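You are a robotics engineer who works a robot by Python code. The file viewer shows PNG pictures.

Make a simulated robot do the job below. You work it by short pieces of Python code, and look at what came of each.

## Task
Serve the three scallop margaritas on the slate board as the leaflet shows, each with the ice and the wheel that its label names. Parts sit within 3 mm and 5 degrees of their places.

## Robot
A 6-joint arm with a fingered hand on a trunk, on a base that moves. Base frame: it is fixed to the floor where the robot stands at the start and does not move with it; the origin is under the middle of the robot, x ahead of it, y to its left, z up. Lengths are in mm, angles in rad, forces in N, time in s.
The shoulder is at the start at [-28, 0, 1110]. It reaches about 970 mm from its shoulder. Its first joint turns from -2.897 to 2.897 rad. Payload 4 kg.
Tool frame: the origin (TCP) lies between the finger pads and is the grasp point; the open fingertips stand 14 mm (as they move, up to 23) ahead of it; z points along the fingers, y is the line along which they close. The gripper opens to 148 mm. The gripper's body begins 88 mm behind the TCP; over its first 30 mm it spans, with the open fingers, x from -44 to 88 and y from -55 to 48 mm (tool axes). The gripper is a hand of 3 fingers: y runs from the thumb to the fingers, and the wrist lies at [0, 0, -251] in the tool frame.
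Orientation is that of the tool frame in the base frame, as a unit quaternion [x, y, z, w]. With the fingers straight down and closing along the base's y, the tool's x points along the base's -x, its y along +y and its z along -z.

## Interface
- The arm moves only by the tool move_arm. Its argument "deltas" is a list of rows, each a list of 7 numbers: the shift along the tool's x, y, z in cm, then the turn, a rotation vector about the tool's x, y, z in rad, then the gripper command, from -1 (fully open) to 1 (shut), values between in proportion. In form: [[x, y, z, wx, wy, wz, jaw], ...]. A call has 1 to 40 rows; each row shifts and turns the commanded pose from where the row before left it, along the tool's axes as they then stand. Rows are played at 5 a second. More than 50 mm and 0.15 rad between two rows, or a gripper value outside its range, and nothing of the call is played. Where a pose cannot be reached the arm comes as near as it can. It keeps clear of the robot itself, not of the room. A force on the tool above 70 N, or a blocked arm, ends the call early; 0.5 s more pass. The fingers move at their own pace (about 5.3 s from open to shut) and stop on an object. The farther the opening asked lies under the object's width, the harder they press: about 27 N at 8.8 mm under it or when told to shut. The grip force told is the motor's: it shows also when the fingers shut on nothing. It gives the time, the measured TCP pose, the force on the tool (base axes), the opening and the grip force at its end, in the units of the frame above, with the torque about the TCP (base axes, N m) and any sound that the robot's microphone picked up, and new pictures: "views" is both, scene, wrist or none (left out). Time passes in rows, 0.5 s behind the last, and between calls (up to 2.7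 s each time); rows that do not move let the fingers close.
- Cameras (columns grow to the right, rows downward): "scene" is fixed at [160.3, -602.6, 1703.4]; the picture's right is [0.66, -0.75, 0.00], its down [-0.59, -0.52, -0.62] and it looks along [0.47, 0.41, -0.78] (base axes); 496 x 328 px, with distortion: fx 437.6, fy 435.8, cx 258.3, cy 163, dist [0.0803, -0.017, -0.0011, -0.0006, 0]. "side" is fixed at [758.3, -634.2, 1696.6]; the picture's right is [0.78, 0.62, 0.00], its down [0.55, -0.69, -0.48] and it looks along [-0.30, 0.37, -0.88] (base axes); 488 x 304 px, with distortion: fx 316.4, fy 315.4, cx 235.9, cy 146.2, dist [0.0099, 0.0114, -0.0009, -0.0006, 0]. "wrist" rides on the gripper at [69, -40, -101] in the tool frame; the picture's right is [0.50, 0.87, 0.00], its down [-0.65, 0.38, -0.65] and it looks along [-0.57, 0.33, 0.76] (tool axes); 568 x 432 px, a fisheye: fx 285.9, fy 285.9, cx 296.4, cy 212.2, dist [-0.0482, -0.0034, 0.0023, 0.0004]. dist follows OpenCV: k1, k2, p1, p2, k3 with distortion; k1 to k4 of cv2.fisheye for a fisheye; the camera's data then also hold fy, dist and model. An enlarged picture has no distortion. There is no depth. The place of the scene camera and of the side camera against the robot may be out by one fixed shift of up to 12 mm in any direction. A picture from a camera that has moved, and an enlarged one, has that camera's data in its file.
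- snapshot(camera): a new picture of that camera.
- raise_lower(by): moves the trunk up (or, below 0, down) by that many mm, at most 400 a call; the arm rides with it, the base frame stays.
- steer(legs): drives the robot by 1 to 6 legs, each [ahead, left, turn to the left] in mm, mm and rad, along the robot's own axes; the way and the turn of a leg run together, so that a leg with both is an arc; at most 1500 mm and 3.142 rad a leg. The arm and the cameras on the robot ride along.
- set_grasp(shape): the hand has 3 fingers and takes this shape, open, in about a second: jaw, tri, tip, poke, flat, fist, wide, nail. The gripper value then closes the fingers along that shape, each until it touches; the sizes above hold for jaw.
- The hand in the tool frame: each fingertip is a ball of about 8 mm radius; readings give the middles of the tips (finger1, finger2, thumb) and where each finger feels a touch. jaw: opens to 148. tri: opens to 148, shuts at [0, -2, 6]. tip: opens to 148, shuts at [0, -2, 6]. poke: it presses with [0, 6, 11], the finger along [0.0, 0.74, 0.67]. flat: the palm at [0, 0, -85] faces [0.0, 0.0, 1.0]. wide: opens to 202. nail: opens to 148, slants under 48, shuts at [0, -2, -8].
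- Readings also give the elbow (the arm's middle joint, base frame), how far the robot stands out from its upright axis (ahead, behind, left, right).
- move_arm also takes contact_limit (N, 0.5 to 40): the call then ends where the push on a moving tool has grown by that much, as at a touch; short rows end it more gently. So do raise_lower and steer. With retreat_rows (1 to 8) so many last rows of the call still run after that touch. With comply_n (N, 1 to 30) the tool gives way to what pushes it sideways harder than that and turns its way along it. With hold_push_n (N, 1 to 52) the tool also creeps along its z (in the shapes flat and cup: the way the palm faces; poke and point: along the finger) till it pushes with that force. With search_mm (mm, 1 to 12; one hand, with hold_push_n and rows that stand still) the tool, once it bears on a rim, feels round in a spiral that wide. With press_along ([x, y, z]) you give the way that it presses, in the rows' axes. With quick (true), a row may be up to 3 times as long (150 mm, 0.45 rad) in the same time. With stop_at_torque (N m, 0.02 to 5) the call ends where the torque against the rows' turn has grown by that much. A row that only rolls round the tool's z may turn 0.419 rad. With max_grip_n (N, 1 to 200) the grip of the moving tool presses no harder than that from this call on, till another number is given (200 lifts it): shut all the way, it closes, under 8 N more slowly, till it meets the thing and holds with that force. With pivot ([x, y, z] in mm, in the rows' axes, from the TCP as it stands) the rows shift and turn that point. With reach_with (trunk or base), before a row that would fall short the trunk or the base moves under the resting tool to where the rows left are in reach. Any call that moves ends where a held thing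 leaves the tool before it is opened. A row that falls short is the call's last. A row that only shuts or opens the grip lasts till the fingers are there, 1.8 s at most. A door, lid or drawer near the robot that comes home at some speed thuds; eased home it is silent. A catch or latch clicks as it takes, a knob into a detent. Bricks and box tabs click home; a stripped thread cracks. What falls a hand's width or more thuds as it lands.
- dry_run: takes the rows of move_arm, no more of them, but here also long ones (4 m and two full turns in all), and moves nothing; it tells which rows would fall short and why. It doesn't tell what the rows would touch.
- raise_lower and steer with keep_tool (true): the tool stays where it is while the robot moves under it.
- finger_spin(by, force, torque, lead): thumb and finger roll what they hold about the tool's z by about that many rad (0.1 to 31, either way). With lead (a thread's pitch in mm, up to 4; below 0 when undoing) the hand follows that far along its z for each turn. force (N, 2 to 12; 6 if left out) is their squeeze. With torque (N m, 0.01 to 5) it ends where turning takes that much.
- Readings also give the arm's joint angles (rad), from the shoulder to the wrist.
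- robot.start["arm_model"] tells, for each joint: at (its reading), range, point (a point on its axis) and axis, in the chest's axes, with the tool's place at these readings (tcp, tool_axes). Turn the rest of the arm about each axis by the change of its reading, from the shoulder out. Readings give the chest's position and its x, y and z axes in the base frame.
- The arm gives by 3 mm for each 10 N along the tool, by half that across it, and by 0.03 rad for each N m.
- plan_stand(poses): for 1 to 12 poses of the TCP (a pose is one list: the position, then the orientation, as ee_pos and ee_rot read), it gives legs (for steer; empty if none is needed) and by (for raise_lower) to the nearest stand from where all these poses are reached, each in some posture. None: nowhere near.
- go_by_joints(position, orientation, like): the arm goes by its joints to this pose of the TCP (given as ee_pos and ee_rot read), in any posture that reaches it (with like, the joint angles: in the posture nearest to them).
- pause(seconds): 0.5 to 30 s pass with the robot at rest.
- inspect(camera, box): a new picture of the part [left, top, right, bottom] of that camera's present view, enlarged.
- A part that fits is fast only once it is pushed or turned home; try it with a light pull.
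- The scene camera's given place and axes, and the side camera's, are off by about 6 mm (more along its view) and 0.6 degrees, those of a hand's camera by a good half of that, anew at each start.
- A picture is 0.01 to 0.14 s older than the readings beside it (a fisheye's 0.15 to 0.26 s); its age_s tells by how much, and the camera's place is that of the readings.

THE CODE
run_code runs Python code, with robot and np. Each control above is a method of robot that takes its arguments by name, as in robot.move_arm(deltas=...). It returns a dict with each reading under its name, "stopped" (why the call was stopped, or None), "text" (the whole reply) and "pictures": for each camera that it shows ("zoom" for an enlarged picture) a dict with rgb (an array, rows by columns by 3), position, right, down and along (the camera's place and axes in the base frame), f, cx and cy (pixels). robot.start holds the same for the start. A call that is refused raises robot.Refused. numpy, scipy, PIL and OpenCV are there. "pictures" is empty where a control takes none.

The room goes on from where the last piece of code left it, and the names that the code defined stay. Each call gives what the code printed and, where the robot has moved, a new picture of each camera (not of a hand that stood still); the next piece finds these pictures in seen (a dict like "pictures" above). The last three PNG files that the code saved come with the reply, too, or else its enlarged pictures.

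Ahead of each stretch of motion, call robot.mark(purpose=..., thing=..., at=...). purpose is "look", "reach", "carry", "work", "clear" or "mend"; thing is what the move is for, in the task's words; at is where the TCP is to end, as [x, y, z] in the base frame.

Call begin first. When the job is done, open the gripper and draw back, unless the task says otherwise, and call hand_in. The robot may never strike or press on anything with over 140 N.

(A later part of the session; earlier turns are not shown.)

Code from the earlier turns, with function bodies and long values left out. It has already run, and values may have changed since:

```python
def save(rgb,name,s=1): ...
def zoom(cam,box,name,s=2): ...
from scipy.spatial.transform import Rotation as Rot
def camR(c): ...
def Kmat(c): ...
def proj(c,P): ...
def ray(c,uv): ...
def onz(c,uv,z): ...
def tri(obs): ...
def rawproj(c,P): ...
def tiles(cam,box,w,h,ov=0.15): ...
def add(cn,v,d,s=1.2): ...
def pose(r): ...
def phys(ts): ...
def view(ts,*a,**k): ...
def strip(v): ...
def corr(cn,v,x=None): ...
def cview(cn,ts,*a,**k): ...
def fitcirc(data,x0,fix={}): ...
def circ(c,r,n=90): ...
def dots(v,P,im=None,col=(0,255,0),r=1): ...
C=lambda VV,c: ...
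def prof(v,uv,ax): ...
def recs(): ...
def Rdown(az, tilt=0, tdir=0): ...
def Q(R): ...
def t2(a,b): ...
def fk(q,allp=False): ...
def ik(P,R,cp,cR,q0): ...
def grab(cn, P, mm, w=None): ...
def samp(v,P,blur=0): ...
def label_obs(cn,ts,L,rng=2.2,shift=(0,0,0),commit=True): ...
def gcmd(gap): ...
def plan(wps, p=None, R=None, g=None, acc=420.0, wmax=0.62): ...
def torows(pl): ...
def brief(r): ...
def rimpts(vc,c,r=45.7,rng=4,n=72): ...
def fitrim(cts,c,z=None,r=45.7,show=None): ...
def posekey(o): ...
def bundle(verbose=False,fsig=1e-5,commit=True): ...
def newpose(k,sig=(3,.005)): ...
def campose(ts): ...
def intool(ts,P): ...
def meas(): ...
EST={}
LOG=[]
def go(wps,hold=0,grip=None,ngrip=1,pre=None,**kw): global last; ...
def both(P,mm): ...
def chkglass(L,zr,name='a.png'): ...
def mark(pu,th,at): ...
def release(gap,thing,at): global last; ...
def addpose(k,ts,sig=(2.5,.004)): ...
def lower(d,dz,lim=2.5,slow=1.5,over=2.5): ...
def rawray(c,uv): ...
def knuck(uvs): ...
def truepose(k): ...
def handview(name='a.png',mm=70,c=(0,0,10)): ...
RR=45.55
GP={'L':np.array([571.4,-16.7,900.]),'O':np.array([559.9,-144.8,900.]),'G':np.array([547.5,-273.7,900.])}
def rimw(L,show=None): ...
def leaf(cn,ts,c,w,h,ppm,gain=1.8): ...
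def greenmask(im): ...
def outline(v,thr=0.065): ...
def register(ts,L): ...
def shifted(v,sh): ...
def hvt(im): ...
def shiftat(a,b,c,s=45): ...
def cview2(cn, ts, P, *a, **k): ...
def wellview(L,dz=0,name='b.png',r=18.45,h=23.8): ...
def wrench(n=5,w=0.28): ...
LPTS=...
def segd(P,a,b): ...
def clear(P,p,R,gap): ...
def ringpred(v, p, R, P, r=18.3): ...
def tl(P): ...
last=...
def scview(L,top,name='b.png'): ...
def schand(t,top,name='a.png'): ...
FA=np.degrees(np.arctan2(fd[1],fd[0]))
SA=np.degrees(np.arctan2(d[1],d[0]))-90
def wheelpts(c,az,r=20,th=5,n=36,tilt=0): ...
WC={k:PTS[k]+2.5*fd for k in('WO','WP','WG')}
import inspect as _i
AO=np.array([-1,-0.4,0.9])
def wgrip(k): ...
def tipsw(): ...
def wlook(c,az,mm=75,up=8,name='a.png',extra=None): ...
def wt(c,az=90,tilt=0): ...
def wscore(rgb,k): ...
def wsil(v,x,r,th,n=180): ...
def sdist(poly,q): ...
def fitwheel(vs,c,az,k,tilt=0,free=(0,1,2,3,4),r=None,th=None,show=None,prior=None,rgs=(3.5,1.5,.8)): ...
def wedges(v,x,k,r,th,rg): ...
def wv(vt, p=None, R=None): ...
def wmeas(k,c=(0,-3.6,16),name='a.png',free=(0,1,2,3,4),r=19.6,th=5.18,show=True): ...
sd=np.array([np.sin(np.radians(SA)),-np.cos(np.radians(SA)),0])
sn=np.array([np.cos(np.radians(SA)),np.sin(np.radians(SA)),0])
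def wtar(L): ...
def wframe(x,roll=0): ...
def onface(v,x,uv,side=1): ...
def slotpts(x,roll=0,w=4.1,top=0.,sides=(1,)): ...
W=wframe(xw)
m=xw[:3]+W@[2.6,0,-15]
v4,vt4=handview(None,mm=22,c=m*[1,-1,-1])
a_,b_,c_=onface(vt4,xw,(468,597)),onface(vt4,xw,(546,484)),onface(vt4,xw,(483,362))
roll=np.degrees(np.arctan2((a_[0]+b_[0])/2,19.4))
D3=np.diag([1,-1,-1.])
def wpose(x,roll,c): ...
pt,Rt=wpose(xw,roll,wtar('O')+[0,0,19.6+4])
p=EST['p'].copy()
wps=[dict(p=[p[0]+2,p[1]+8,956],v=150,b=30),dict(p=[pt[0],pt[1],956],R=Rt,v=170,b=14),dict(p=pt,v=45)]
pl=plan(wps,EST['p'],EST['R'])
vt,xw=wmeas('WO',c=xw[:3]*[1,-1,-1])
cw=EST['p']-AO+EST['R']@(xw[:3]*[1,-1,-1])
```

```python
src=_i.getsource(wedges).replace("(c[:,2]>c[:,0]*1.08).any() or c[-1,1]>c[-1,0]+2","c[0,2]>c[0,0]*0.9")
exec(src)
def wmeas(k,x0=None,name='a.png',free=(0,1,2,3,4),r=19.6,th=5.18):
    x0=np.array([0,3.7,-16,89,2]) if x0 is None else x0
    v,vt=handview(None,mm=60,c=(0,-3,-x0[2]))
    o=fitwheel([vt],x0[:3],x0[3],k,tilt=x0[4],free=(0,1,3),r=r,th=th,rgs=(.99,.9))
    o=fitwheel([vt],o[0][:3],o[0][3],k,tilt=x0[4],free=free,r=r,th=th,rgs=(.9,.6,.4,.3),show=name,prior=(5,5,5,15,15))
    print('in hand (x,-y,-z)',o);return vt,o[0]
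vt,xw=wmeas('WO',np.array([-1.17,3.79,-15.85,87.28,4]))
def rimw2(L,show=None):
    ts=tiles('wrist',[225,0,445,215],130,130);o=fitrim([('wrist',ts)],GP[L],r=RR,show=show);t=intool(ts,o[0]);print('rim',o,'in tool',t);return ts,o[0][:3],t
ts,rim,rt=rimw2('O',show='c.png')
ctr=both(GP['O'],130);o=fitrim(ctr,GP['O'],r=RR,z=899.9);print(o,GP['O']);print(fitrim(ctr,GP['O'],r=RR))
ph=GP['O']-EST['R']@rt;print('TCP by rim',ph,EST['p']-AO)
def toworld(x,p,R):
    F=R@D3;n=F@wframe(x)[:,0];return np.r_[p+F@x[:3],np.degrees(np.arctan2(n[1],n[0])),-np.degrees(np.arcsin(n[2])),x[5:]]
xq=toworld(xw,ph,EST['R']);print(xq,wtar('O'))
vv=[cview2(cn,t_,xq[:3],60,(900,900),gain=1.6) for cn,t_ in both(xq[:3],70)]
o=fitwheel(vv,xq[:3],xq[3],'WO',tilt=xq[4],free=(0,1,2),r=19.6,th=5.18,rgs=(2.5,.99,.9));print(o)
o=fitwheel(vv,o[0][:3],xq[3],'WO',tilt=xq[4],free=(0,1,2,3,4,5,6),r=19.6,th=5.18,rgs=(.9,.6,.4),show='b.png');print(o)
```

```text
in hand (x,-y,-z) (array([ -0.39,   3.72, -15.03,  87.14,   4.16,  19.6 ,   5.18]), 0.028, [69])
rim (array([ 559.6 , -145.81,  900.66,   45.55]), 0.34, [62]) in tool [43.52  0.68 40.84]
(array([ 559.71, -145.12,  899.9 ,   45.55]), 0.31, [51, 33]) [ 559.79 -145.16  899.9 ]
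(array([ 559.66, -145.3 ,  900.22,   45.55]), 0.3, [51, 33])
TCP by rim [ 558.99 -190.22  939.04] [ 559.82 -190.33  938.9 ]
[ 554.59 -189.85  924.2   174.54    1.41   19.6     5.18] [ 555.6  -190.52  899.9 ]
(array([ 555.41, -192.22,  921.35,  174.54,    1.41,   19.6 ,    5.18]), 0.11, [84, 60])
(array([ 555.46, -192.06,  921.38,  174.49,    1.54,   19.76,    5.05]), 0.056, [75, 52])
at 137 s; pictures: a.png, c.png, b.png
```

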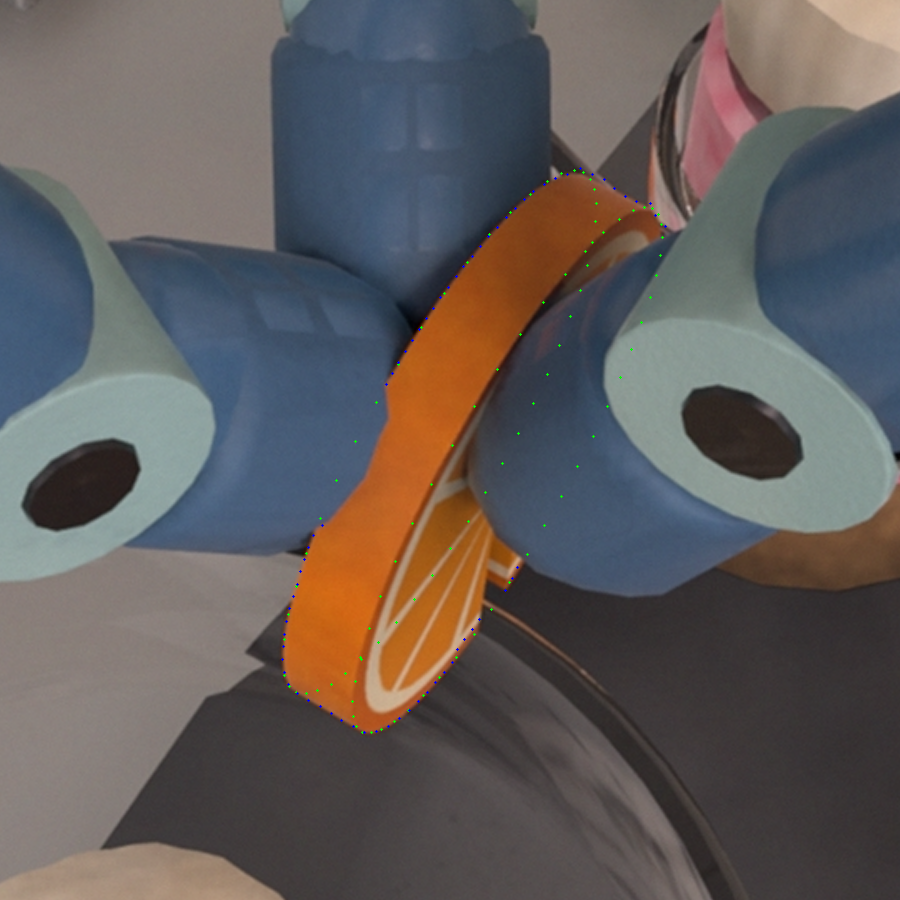

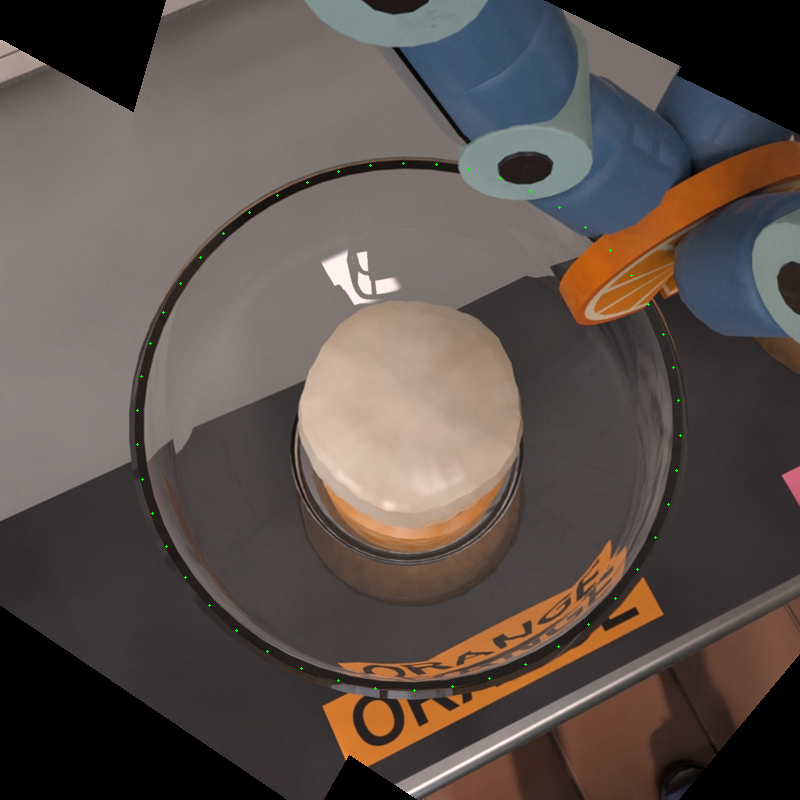

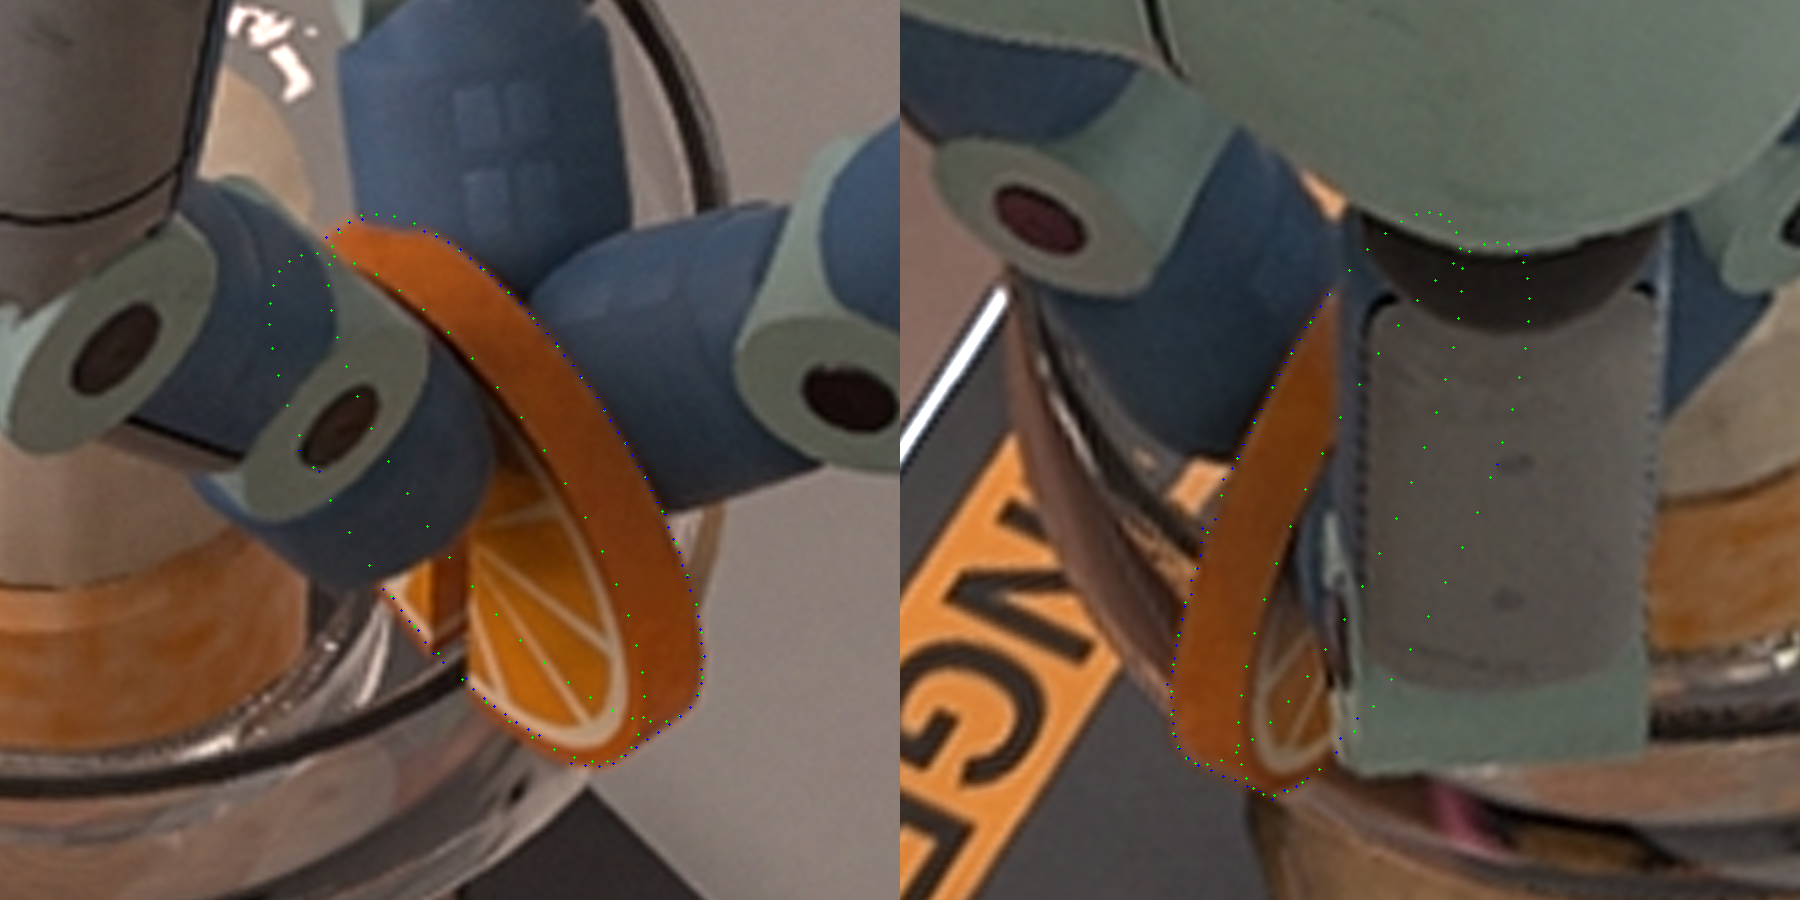

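```python
GP['O']=np.array([559.73,-145.14,899.9])
vw=wv(vt,ph)
o=fitwheel(vv+[vw],o[0][:3],o[0][3],'WO',tilt=o[0][4],free=(0,1,2,3,4,5,6),r=19.9,th=5.2,rgs=(.9,.6,.4,.3));print(o);xq=o[0]
def mouthview(L,xq,roll,ph,name='a.png',zc=6):
    m=wtar(L)+[0,0,zc]-sn*2.5
    v1=cview2('scene',grab('scene',m,40),m,26,(900,900),gain=1.7)
    v4,vt4=handview(None,mm=26,c=EST['R'].T@(m-ph));v2=wv(vt4,ph)
    ims=[dots(v_,slotpts(xq,roll),dots(v_,np.vstack([circ(GP[L],44.25,200),circ(GP[L],46.85,200)]),col=(0,255,255)),r=2) for v_ in (v1,v2)]
    save(np.hstack(ims),name);return v1,v2
v1,v2=mouthview('O',xq,0,ph)
```

```text
(array([ 555.39, -191.54,  920.92,  174.75,    1.24,   20.06,    5.26]), 0.042, [59, 50, 69])
at 137 s; pictures: a.png
```

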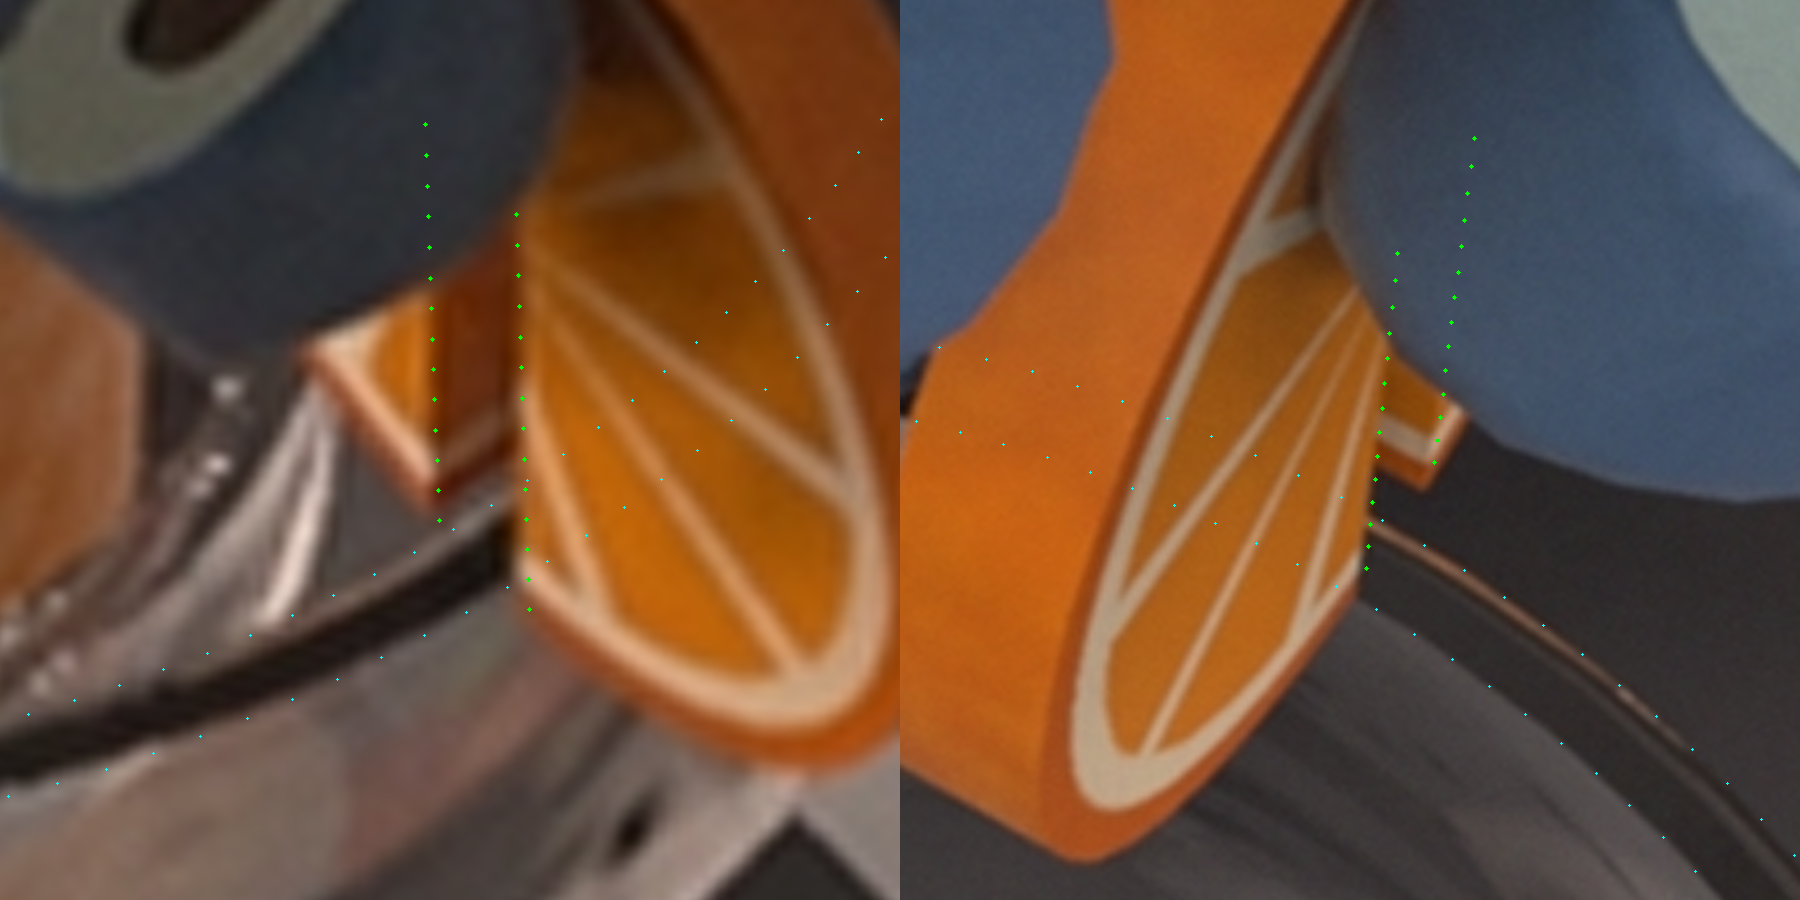

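```python
def mouth(L,v1,v2,si,so,wi,wo):
    out=[]
    for s_,w_ in((si,wi),(so,wo)):
        P,e=tri([(v1,s_),(v2,(w_[0]-900,w_[1]))]);d=P-GP[L];out.append([d@sd,d@sn,d[2]]);print(np.round(out[-1],2),np.round(e,2))
    m=np.mean(out,0);print('mouth: radial, across, above',m);return m
m=mouth('O',v1,v2,(433,512),(522,613),(1357,602),(1424,491))
d=xq[:3]-GP['O'];print(d@sd,d@sn,d[2])
```

```text
[43.84 -2.19  0.8 ] [0.26 0.26]
[48.11 -2.18  0.54] [0.1 0.1]
mouth: radial, across, above [45.97 -2.18  0.67]
46.59919780029955 -0.05756904862649445 21.0185594504851
at 137 s; pictures: none, as the robot has not moved
```

```python
p=EST['p'].copy();p_h=p.copy()
mark("carry","orange wheel",p-sd*.7-[0,0,21])
go([dict(p=p-sd*.45-[0,0,1.0],v=6,b=0),dict(p=p-sd*.5-[0,0,4],v=8,b=0),dict(p=p-sd*.7-[0,0,17.5],v=20,b=0),dict(p=p-sd*.7-[0,0,21.5],v=6)],contact_limit=2)
print(last.get('touch'),EST['p']-p_h)
def wall(L,xq,k,name='b.png',free=(0,1,2,3,4),rgs=(2.5,.99,.9)):
    ctr=both(GP[L],140);print('rim',fitrim(ctr,GP[L],r=RR),GP[L])
    vv=[cview2(cn,t_,xq[:3],60,(900,900),gain=1.6) for cn,t_ in both(xq[:3],75)]
    o=fitwheel(vv,xq[:3],xq[3],k,tilt=xq[4],free=(0,1,2),r=19.9,th=5.2,rgs=rgs)
    o=fitwheel(vv,o[0][:3],xq[3],k,tilt=xq[4],free=free,r=19.9,th=5.2,rgs=(.9,.6,.4),show=name,prior=(9,9,9,20,20));d=o[0][:3]-GP[L]
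    print(o,'radial, across, above',np.round([d@sd,d@sn,d[2]],2),'yaw',round(o[0][3]-180-SA,2));return o[0],vv
xq2=xq.copy();xq2[:3]+=EST['p']-p_h
xq2,vv=wall('O',xq2,'WO')
```

```text
t 138.9 pos [ 560.7 -190.5  918.9] az -2.47 z [-0.0416, 0.0377, -0.9984] F [-0.2, 0.0, -1.1] M [0.0, -0.01, -0.03] gap 4.0 grip 3.6 stopped None
   tips [[5.8, 5.0, 5.1], [-7.0, 5.2, 6.8], [-0.5, -12.1, 6.6]] q [-0.023, 0.29, 0.0, 2.108, 0.063, 0.641, 0.016] chest [123.1, -210.3, 1115.2]
    {'touch': [[4.1, 0.4, 6.5], [-4.0, 0.9, 6.2], [0.2, -5.7, 6.7]], "joints allow a turn about the tool's z of": [2.967, -2.967]}
   rows 10 err [ 1.43 -0.29  0.41] [-0.09 -0.11  0.04]
[[4.1, 0.4, 6.5], [-4.0, 0.9, 6.2], [0.2, -5.7, 6.7]] [  0.56   0.59 -21.36]
rim (array([ 559.66, -145.31,  900.24,   45.55]), 0.41, [46, 32]) [ 559.73 -145.14  899.9 ]
(array([ 556.18, -191.36,  900.19,  174.7 ,    1.31,   19.9 ,    5.2 ]), 0.041, [70, 55]) radial, across, above [46.35  0.71  0.29] yaw -0.02
at 139 s; pictures: scene, wrist, side, b.png
```

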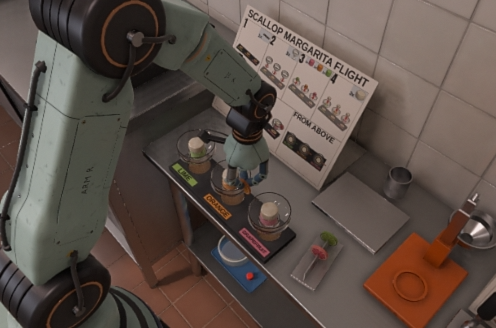

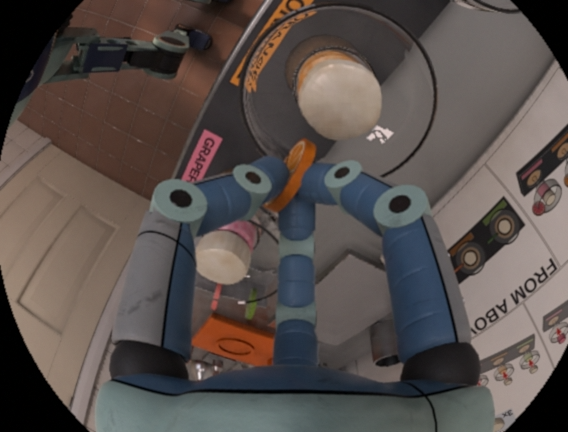

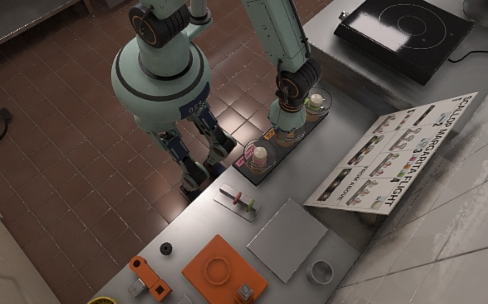

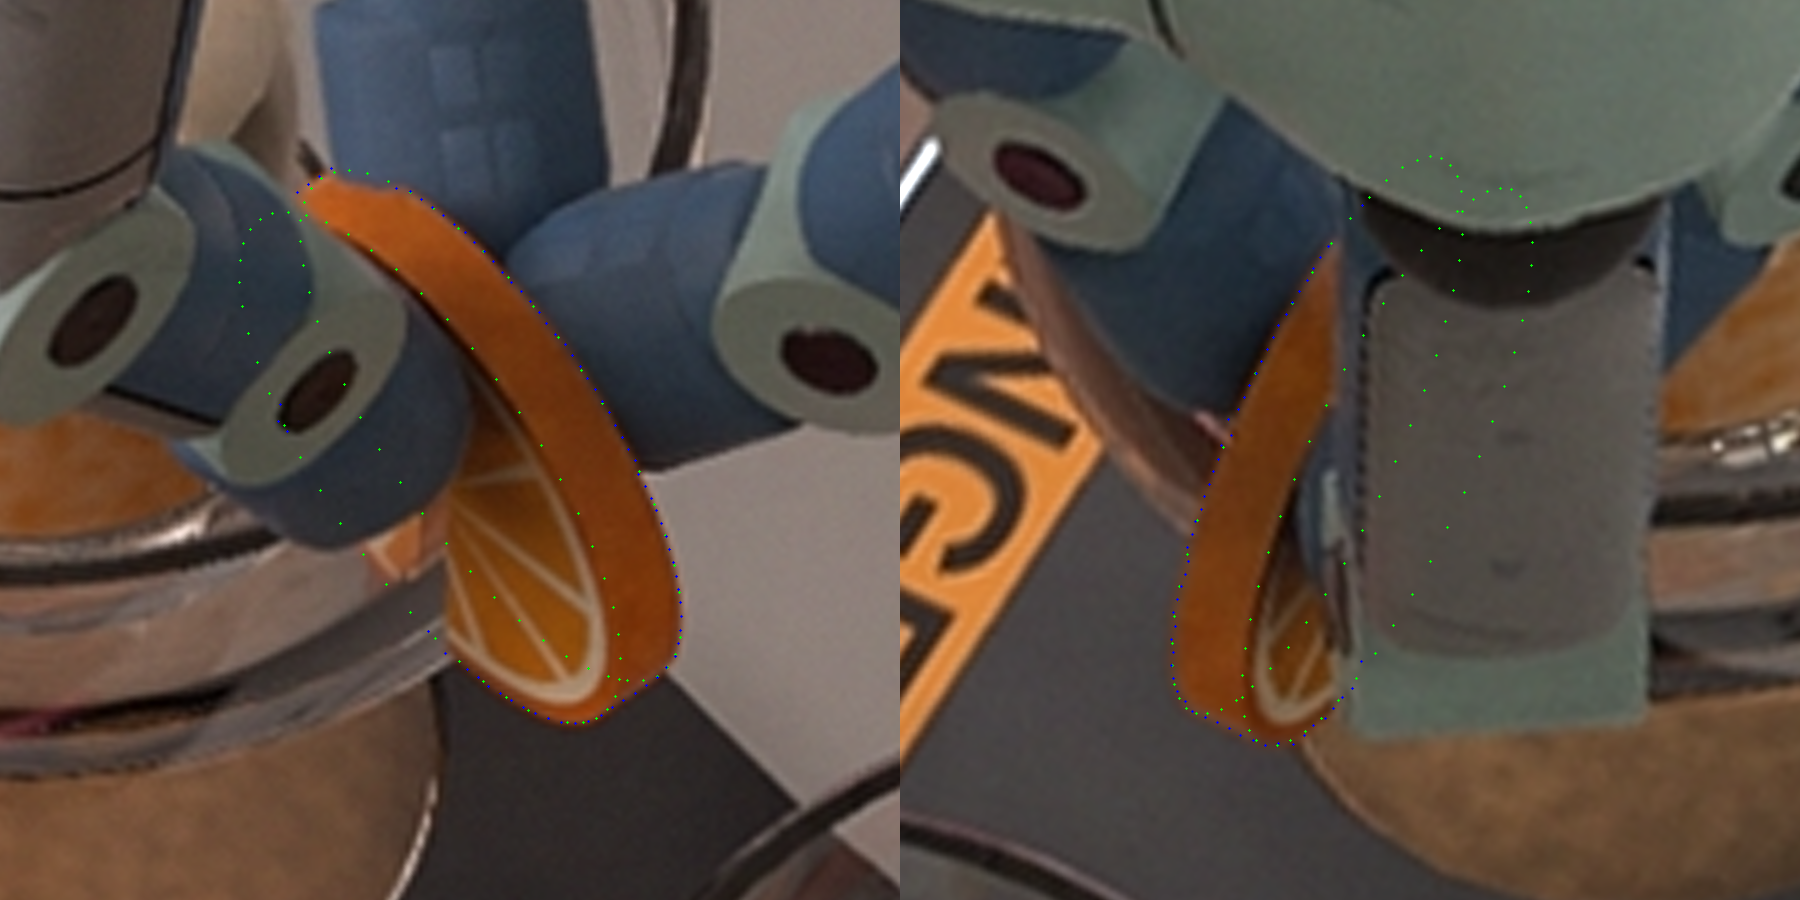

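```python
p=EST['p'].copy()
go([dict(p=p-sd*.2-[0,0,1.2],v=5)],contact_limit=1.5)
print(last.get('touch'))
release(22,"orange wheel",EST['p']+[0,0,30]);print(last.get('touch'))
xq2,vv=wall('O',xq2,'WO',rgs=(.99,.9))
vt,xw=wmeas('WO',np.array([-1.,3.7,-15.8,87.2,3]))
```

```text
t 140.3 pos [ 560.8 -189.9  918.7] az -2.47 z [-0.0416, 0.0377, -0.9984] F [-0.4, -0.3, 1.3] M [-0.01, 0.01, -0.02] gap 4.0 grip 4.2 stopped stopped in row 2: the force on the tool changed by as much as was asked; the commanded pose now lies on the row's line, as far along as the tool got
   tips [[6.2, 6.1, 5.3], [-7.0, 5.2, 6.8], [0.2, -11.2, 6.4]] q [-0.024, 0.291, 0.0, 2.11, 0.061, 0.639, 0.016] chest [123.1, -210.3, 1115.2]
    {'touch': [[4.3, 0.7, 6.1], [-3.8, 0.4, 5.6], [-0.3, -6.7, 5.9]], "joints allow a turn about the tool's z of": [2.967, -2.967], 'stopped in row 2': "the force on the tool changed by as much as was asked; the commanded pose now lies on the row's line, as far along as the tool got"}
   rows 2 err [0.37 0.46 1.24] [-0.08 -0.07 -0.01]
[[4.3, 0.7, 6.1], [-3.8, 0.4, 5.6], [-0.3, -6.7, 5.9]]
t 141.3 pos [ 560.8 -189.9  918.4] az -2.47 z [-0.0416, 0.0377, -0.9984] F [-0.7, -0.3, -0.3] M [0.03, -0.01, -0.01] gap 23.3 grip 0.1 stopped None
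   tips [[16.1, 10.3, 6.3], [-16.2, 10.2, 6.4], [0.5, -19.8, 5.6]] q [-0.024, 0.291, 0.0, 2.11, 0.063, 0.637, 0.016] chest [123.1, -210.3, 1115.2]
    {'mean force': [0.26, 0.03, 0.22], "joints allow a turn about the tool's z of": [2.967, -2.967]}
None
rim (array([ 559.71, -145.22,  900.15,   45.55]), 0.42, [49, 31]) [ 559.73 -145.14  899.9 ]
(array([ 555.43, -191.08,  899.53,  175.63,   -0.17,   19.9 ,    5.2 ]), 0.056, [80, 53]) radial, across, above [46.14 -0.06 -0.37] yaw 0.9
in hand (x,-y,-z) (array([ -0.63,   3.91, -15.15,  88.24,   3.  ,  19.6 ,   5.18]), 0.036, [101])
at 141 s; pictures: scene, wrist, side, b.png, a.png
```

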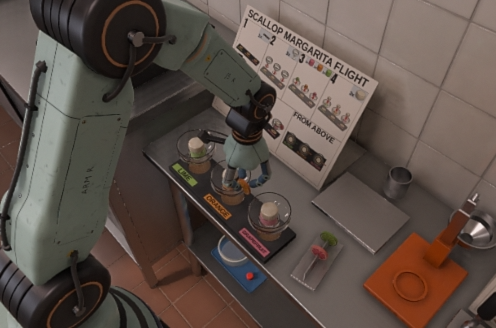

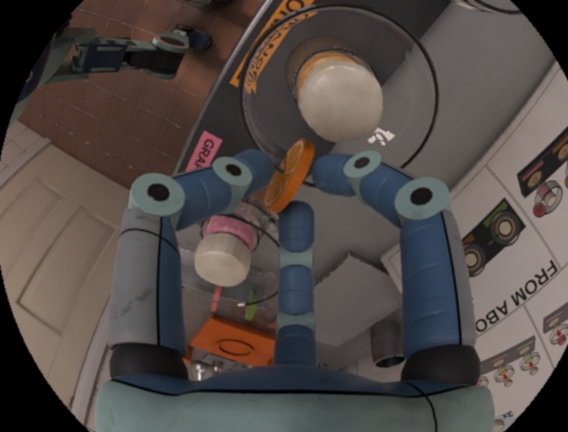

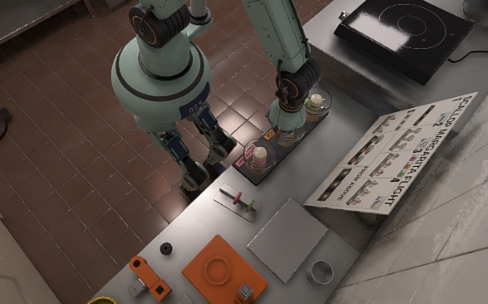

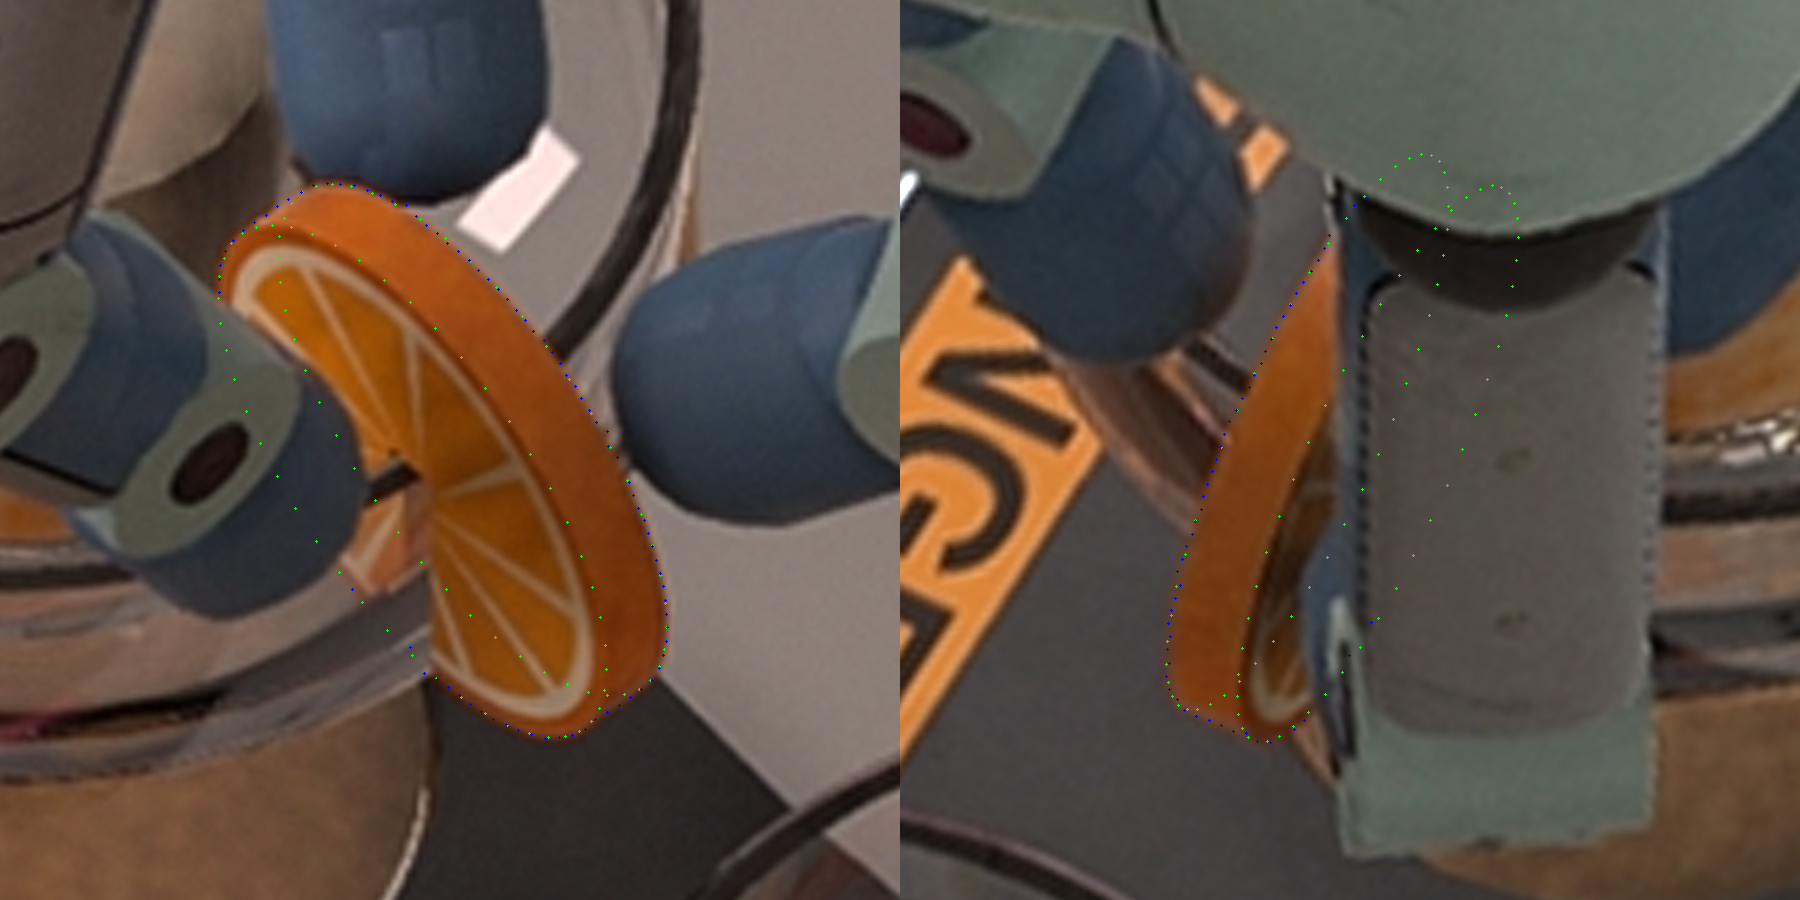

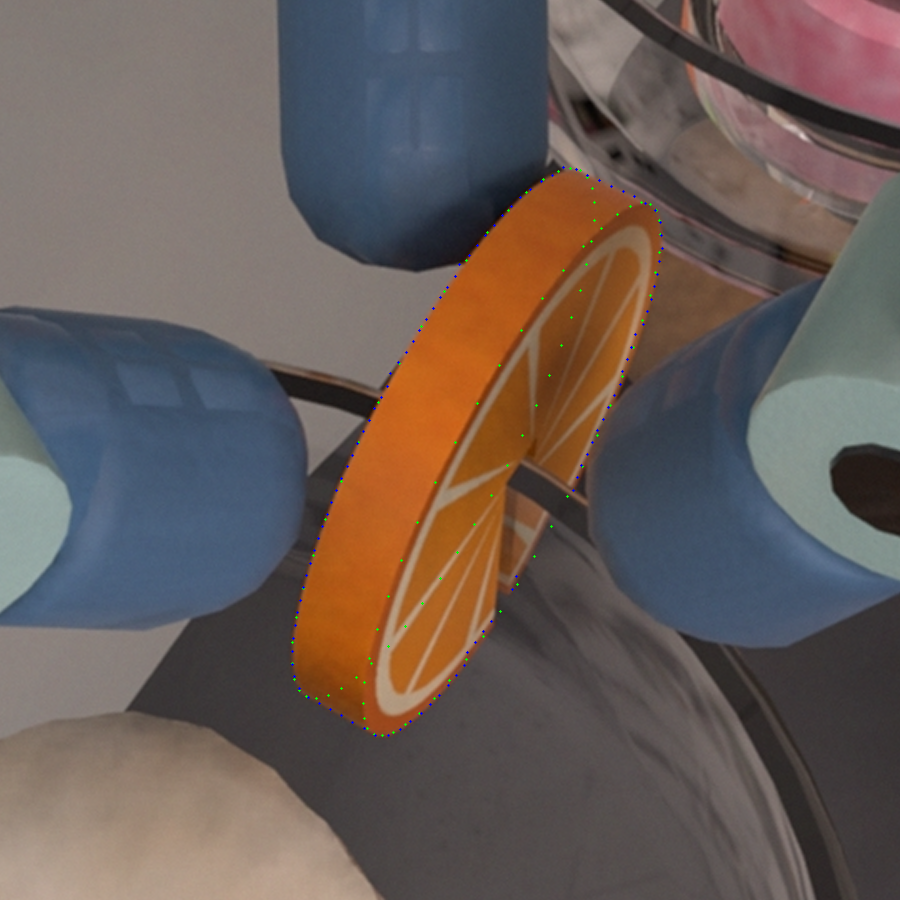

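```python
WX={}
for k,nm in(('WP','a.png'),('WG','b.png')):
    vv=[cview2(cn,t_,WC[k],60,(900,900),gain=1.5) for cn,t_ in both(WC[k],70)]
    o=fitwheel(vv,WC[k],FA,k,free=(0,1,2),r=19.9,th=5.2,rgs=(.99,.9))
    o=fitwheel(vv,o[0][:3],FA,k,free=(0,1,2,3,4,5,6),show=nm,rgs=(.9,.6,.4));print(k,o);WX[k]=o[0]
for l in LOG[-8:]: print(l[0]['p'],l[1])
```

```text
WP (array([ 566.64, -400.18,  839.56,    6.72,   -0.03,   19.89,    5.31]), 0.035, [104, 99])
WG (array([ 608.22, -395.2 ,  839.51,    6.64,   -0.09,   19.83,    5.3 ]), 0.039, [104, 100])
[ 545.9  -273.99  903.67] [ 545.54 -273.95  904.37]
[ 528.16 -405.07  882.06] [ 526.98 -404.16  881.14]
[ 527.39 -403.88  855.54] [ 527.94 -404.16  857.4 ]
[ 527.94 -404.16  859.2 ] [ 528.74 -404.53  858.37]
[ 528.22 -404.29  903.91] [ 527.44 -404.11  903.64]
[ 559.16 -190.57  940.09] [ 558.21 -191.03  939.26]
[ 558.89 -190.03  918.3 ] [ 560.31 -190.32  918.71]
[ 559.41 -189.94  917.24] [ 559.78 -189.48  918.48]
at 141 s; pictures: a.png, b.png
```

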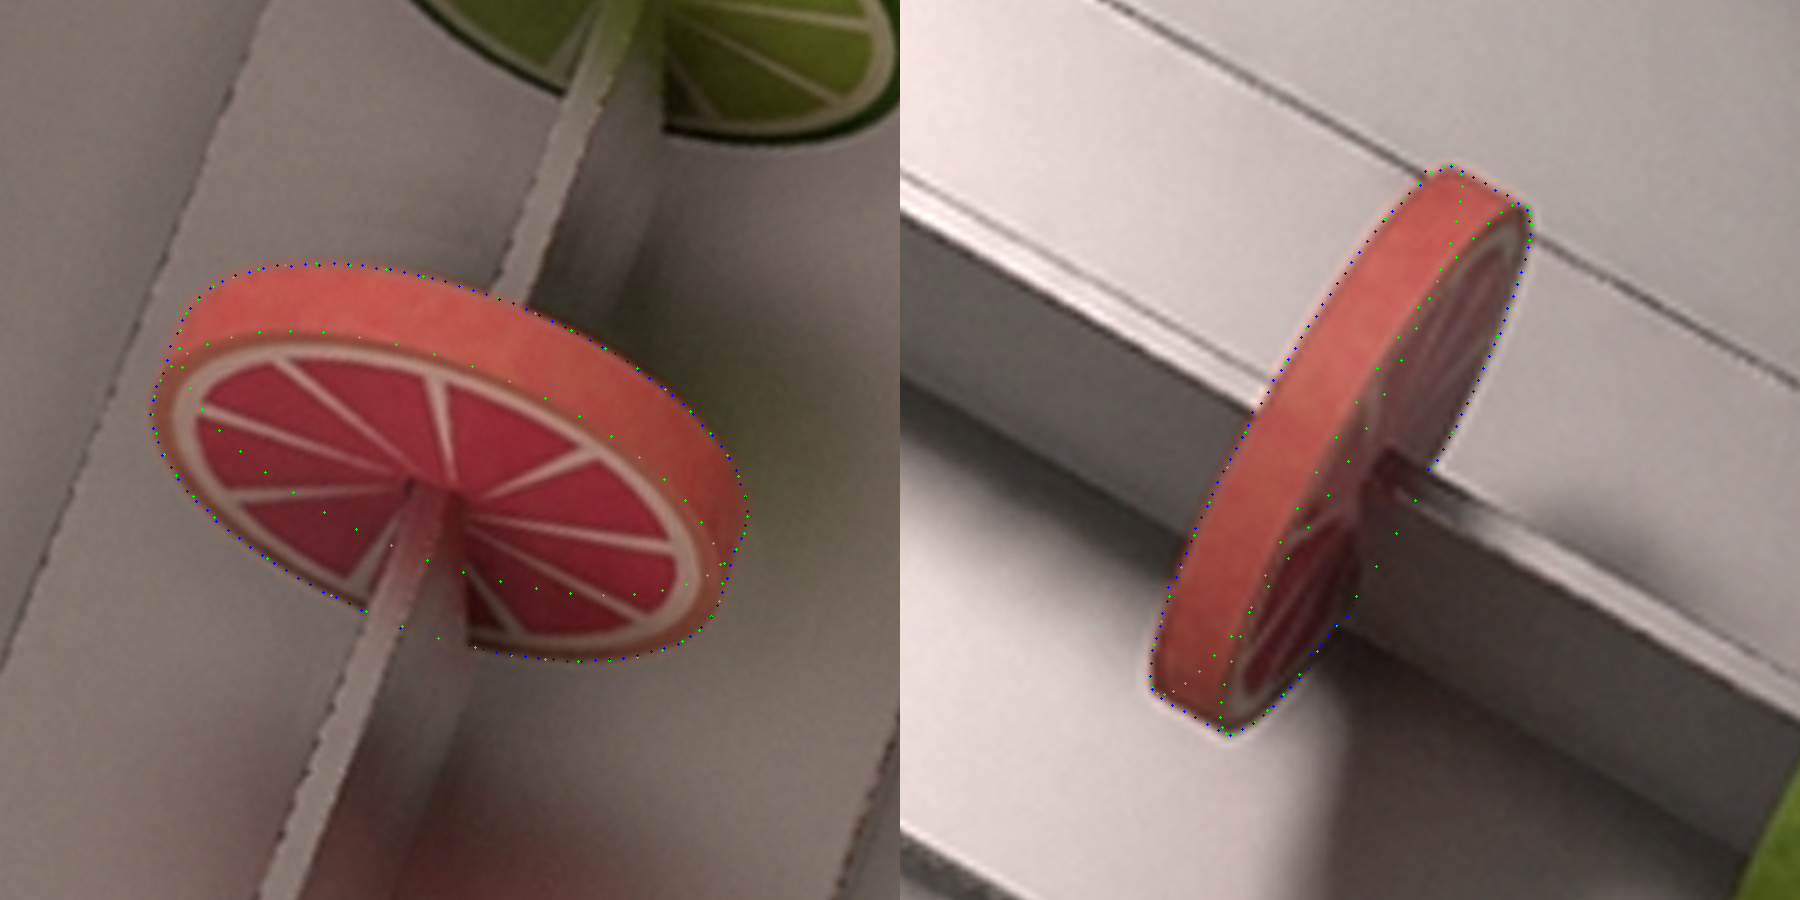

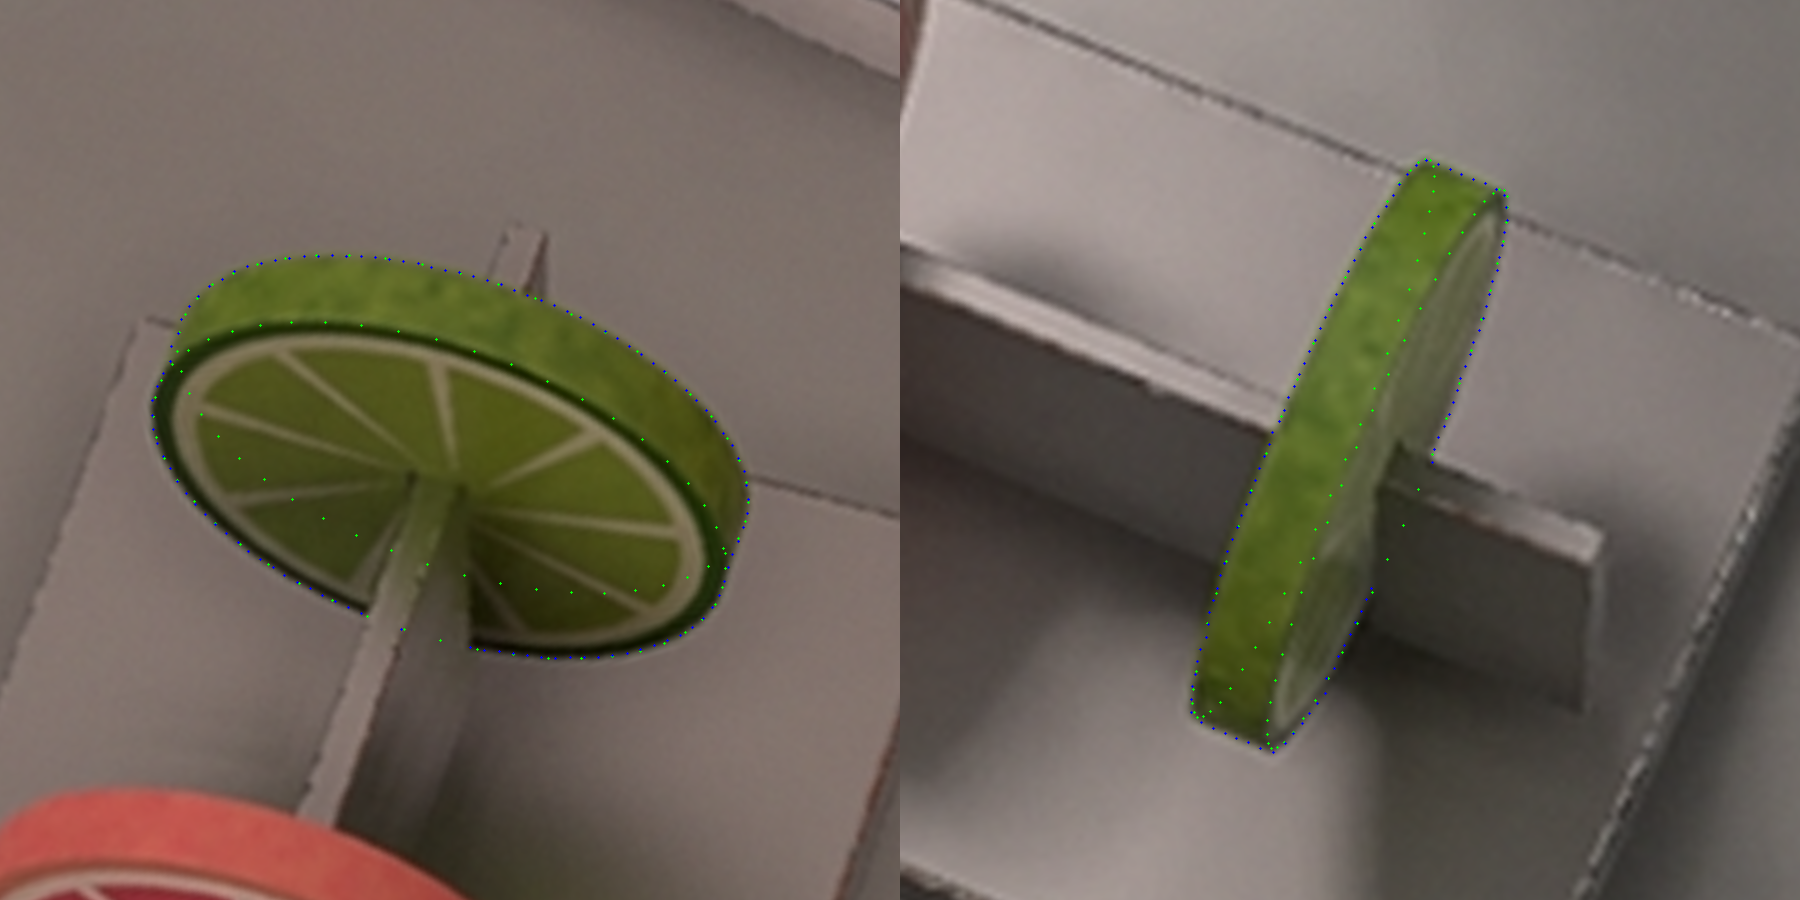

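```python
GO=np.array([2.9,0.6,19.4])
pg=WX['WP'][:3]+GO;p=EST['p'].copy()
mark("reach","grapefruit wheel",pg)
go([dict(p=p+[0,0,12],v=50,b=0),dict(p=p+[0,0,34],v=110,b=10),dict(p=[pg[0],pg[1],932],R=Rdown(FA),g=gcmd(23),v=190,b=22),dict(p=pg+[0,0,20],v=90)],hold=1)
vt,xw=wmeas('WP',np.array([0,3.7,-36.5,90,0]))
```

```text
t 144.2 pos [ 568.3 -399.3  877.4] az 6.32 z [-0.003, 0.0027, -1.0] F [0.7, 0.4, -0.7] M [0.0, -0.02, 0.02] gap 22.3 grip 0.1 stopped None
   tips [[16.1, 10.3, 6.3], [-16.2, 10.2, 6.4], [0.0, -19.3, 5.6]] q [0.438, 0.461, 0.0, 1.983, 0.119, 0.576, -0.644] chest [123.2, -210.3, 1115.2]
    {"joints allow a turn about the tool's z of": [3.665, -2.269]}
   rows 14 err [-1.08 -0.14 -1.37] [ 0.19  0.13 -0.37]
in hand (x,-y,-z) (array([  0.8 ,   3.03, -37.5 ,  90.27,   0.28,  19.6 ,   5.18]), 0.006, [84])
at 144 s; pictures: scene, wrist, side, a.png
```

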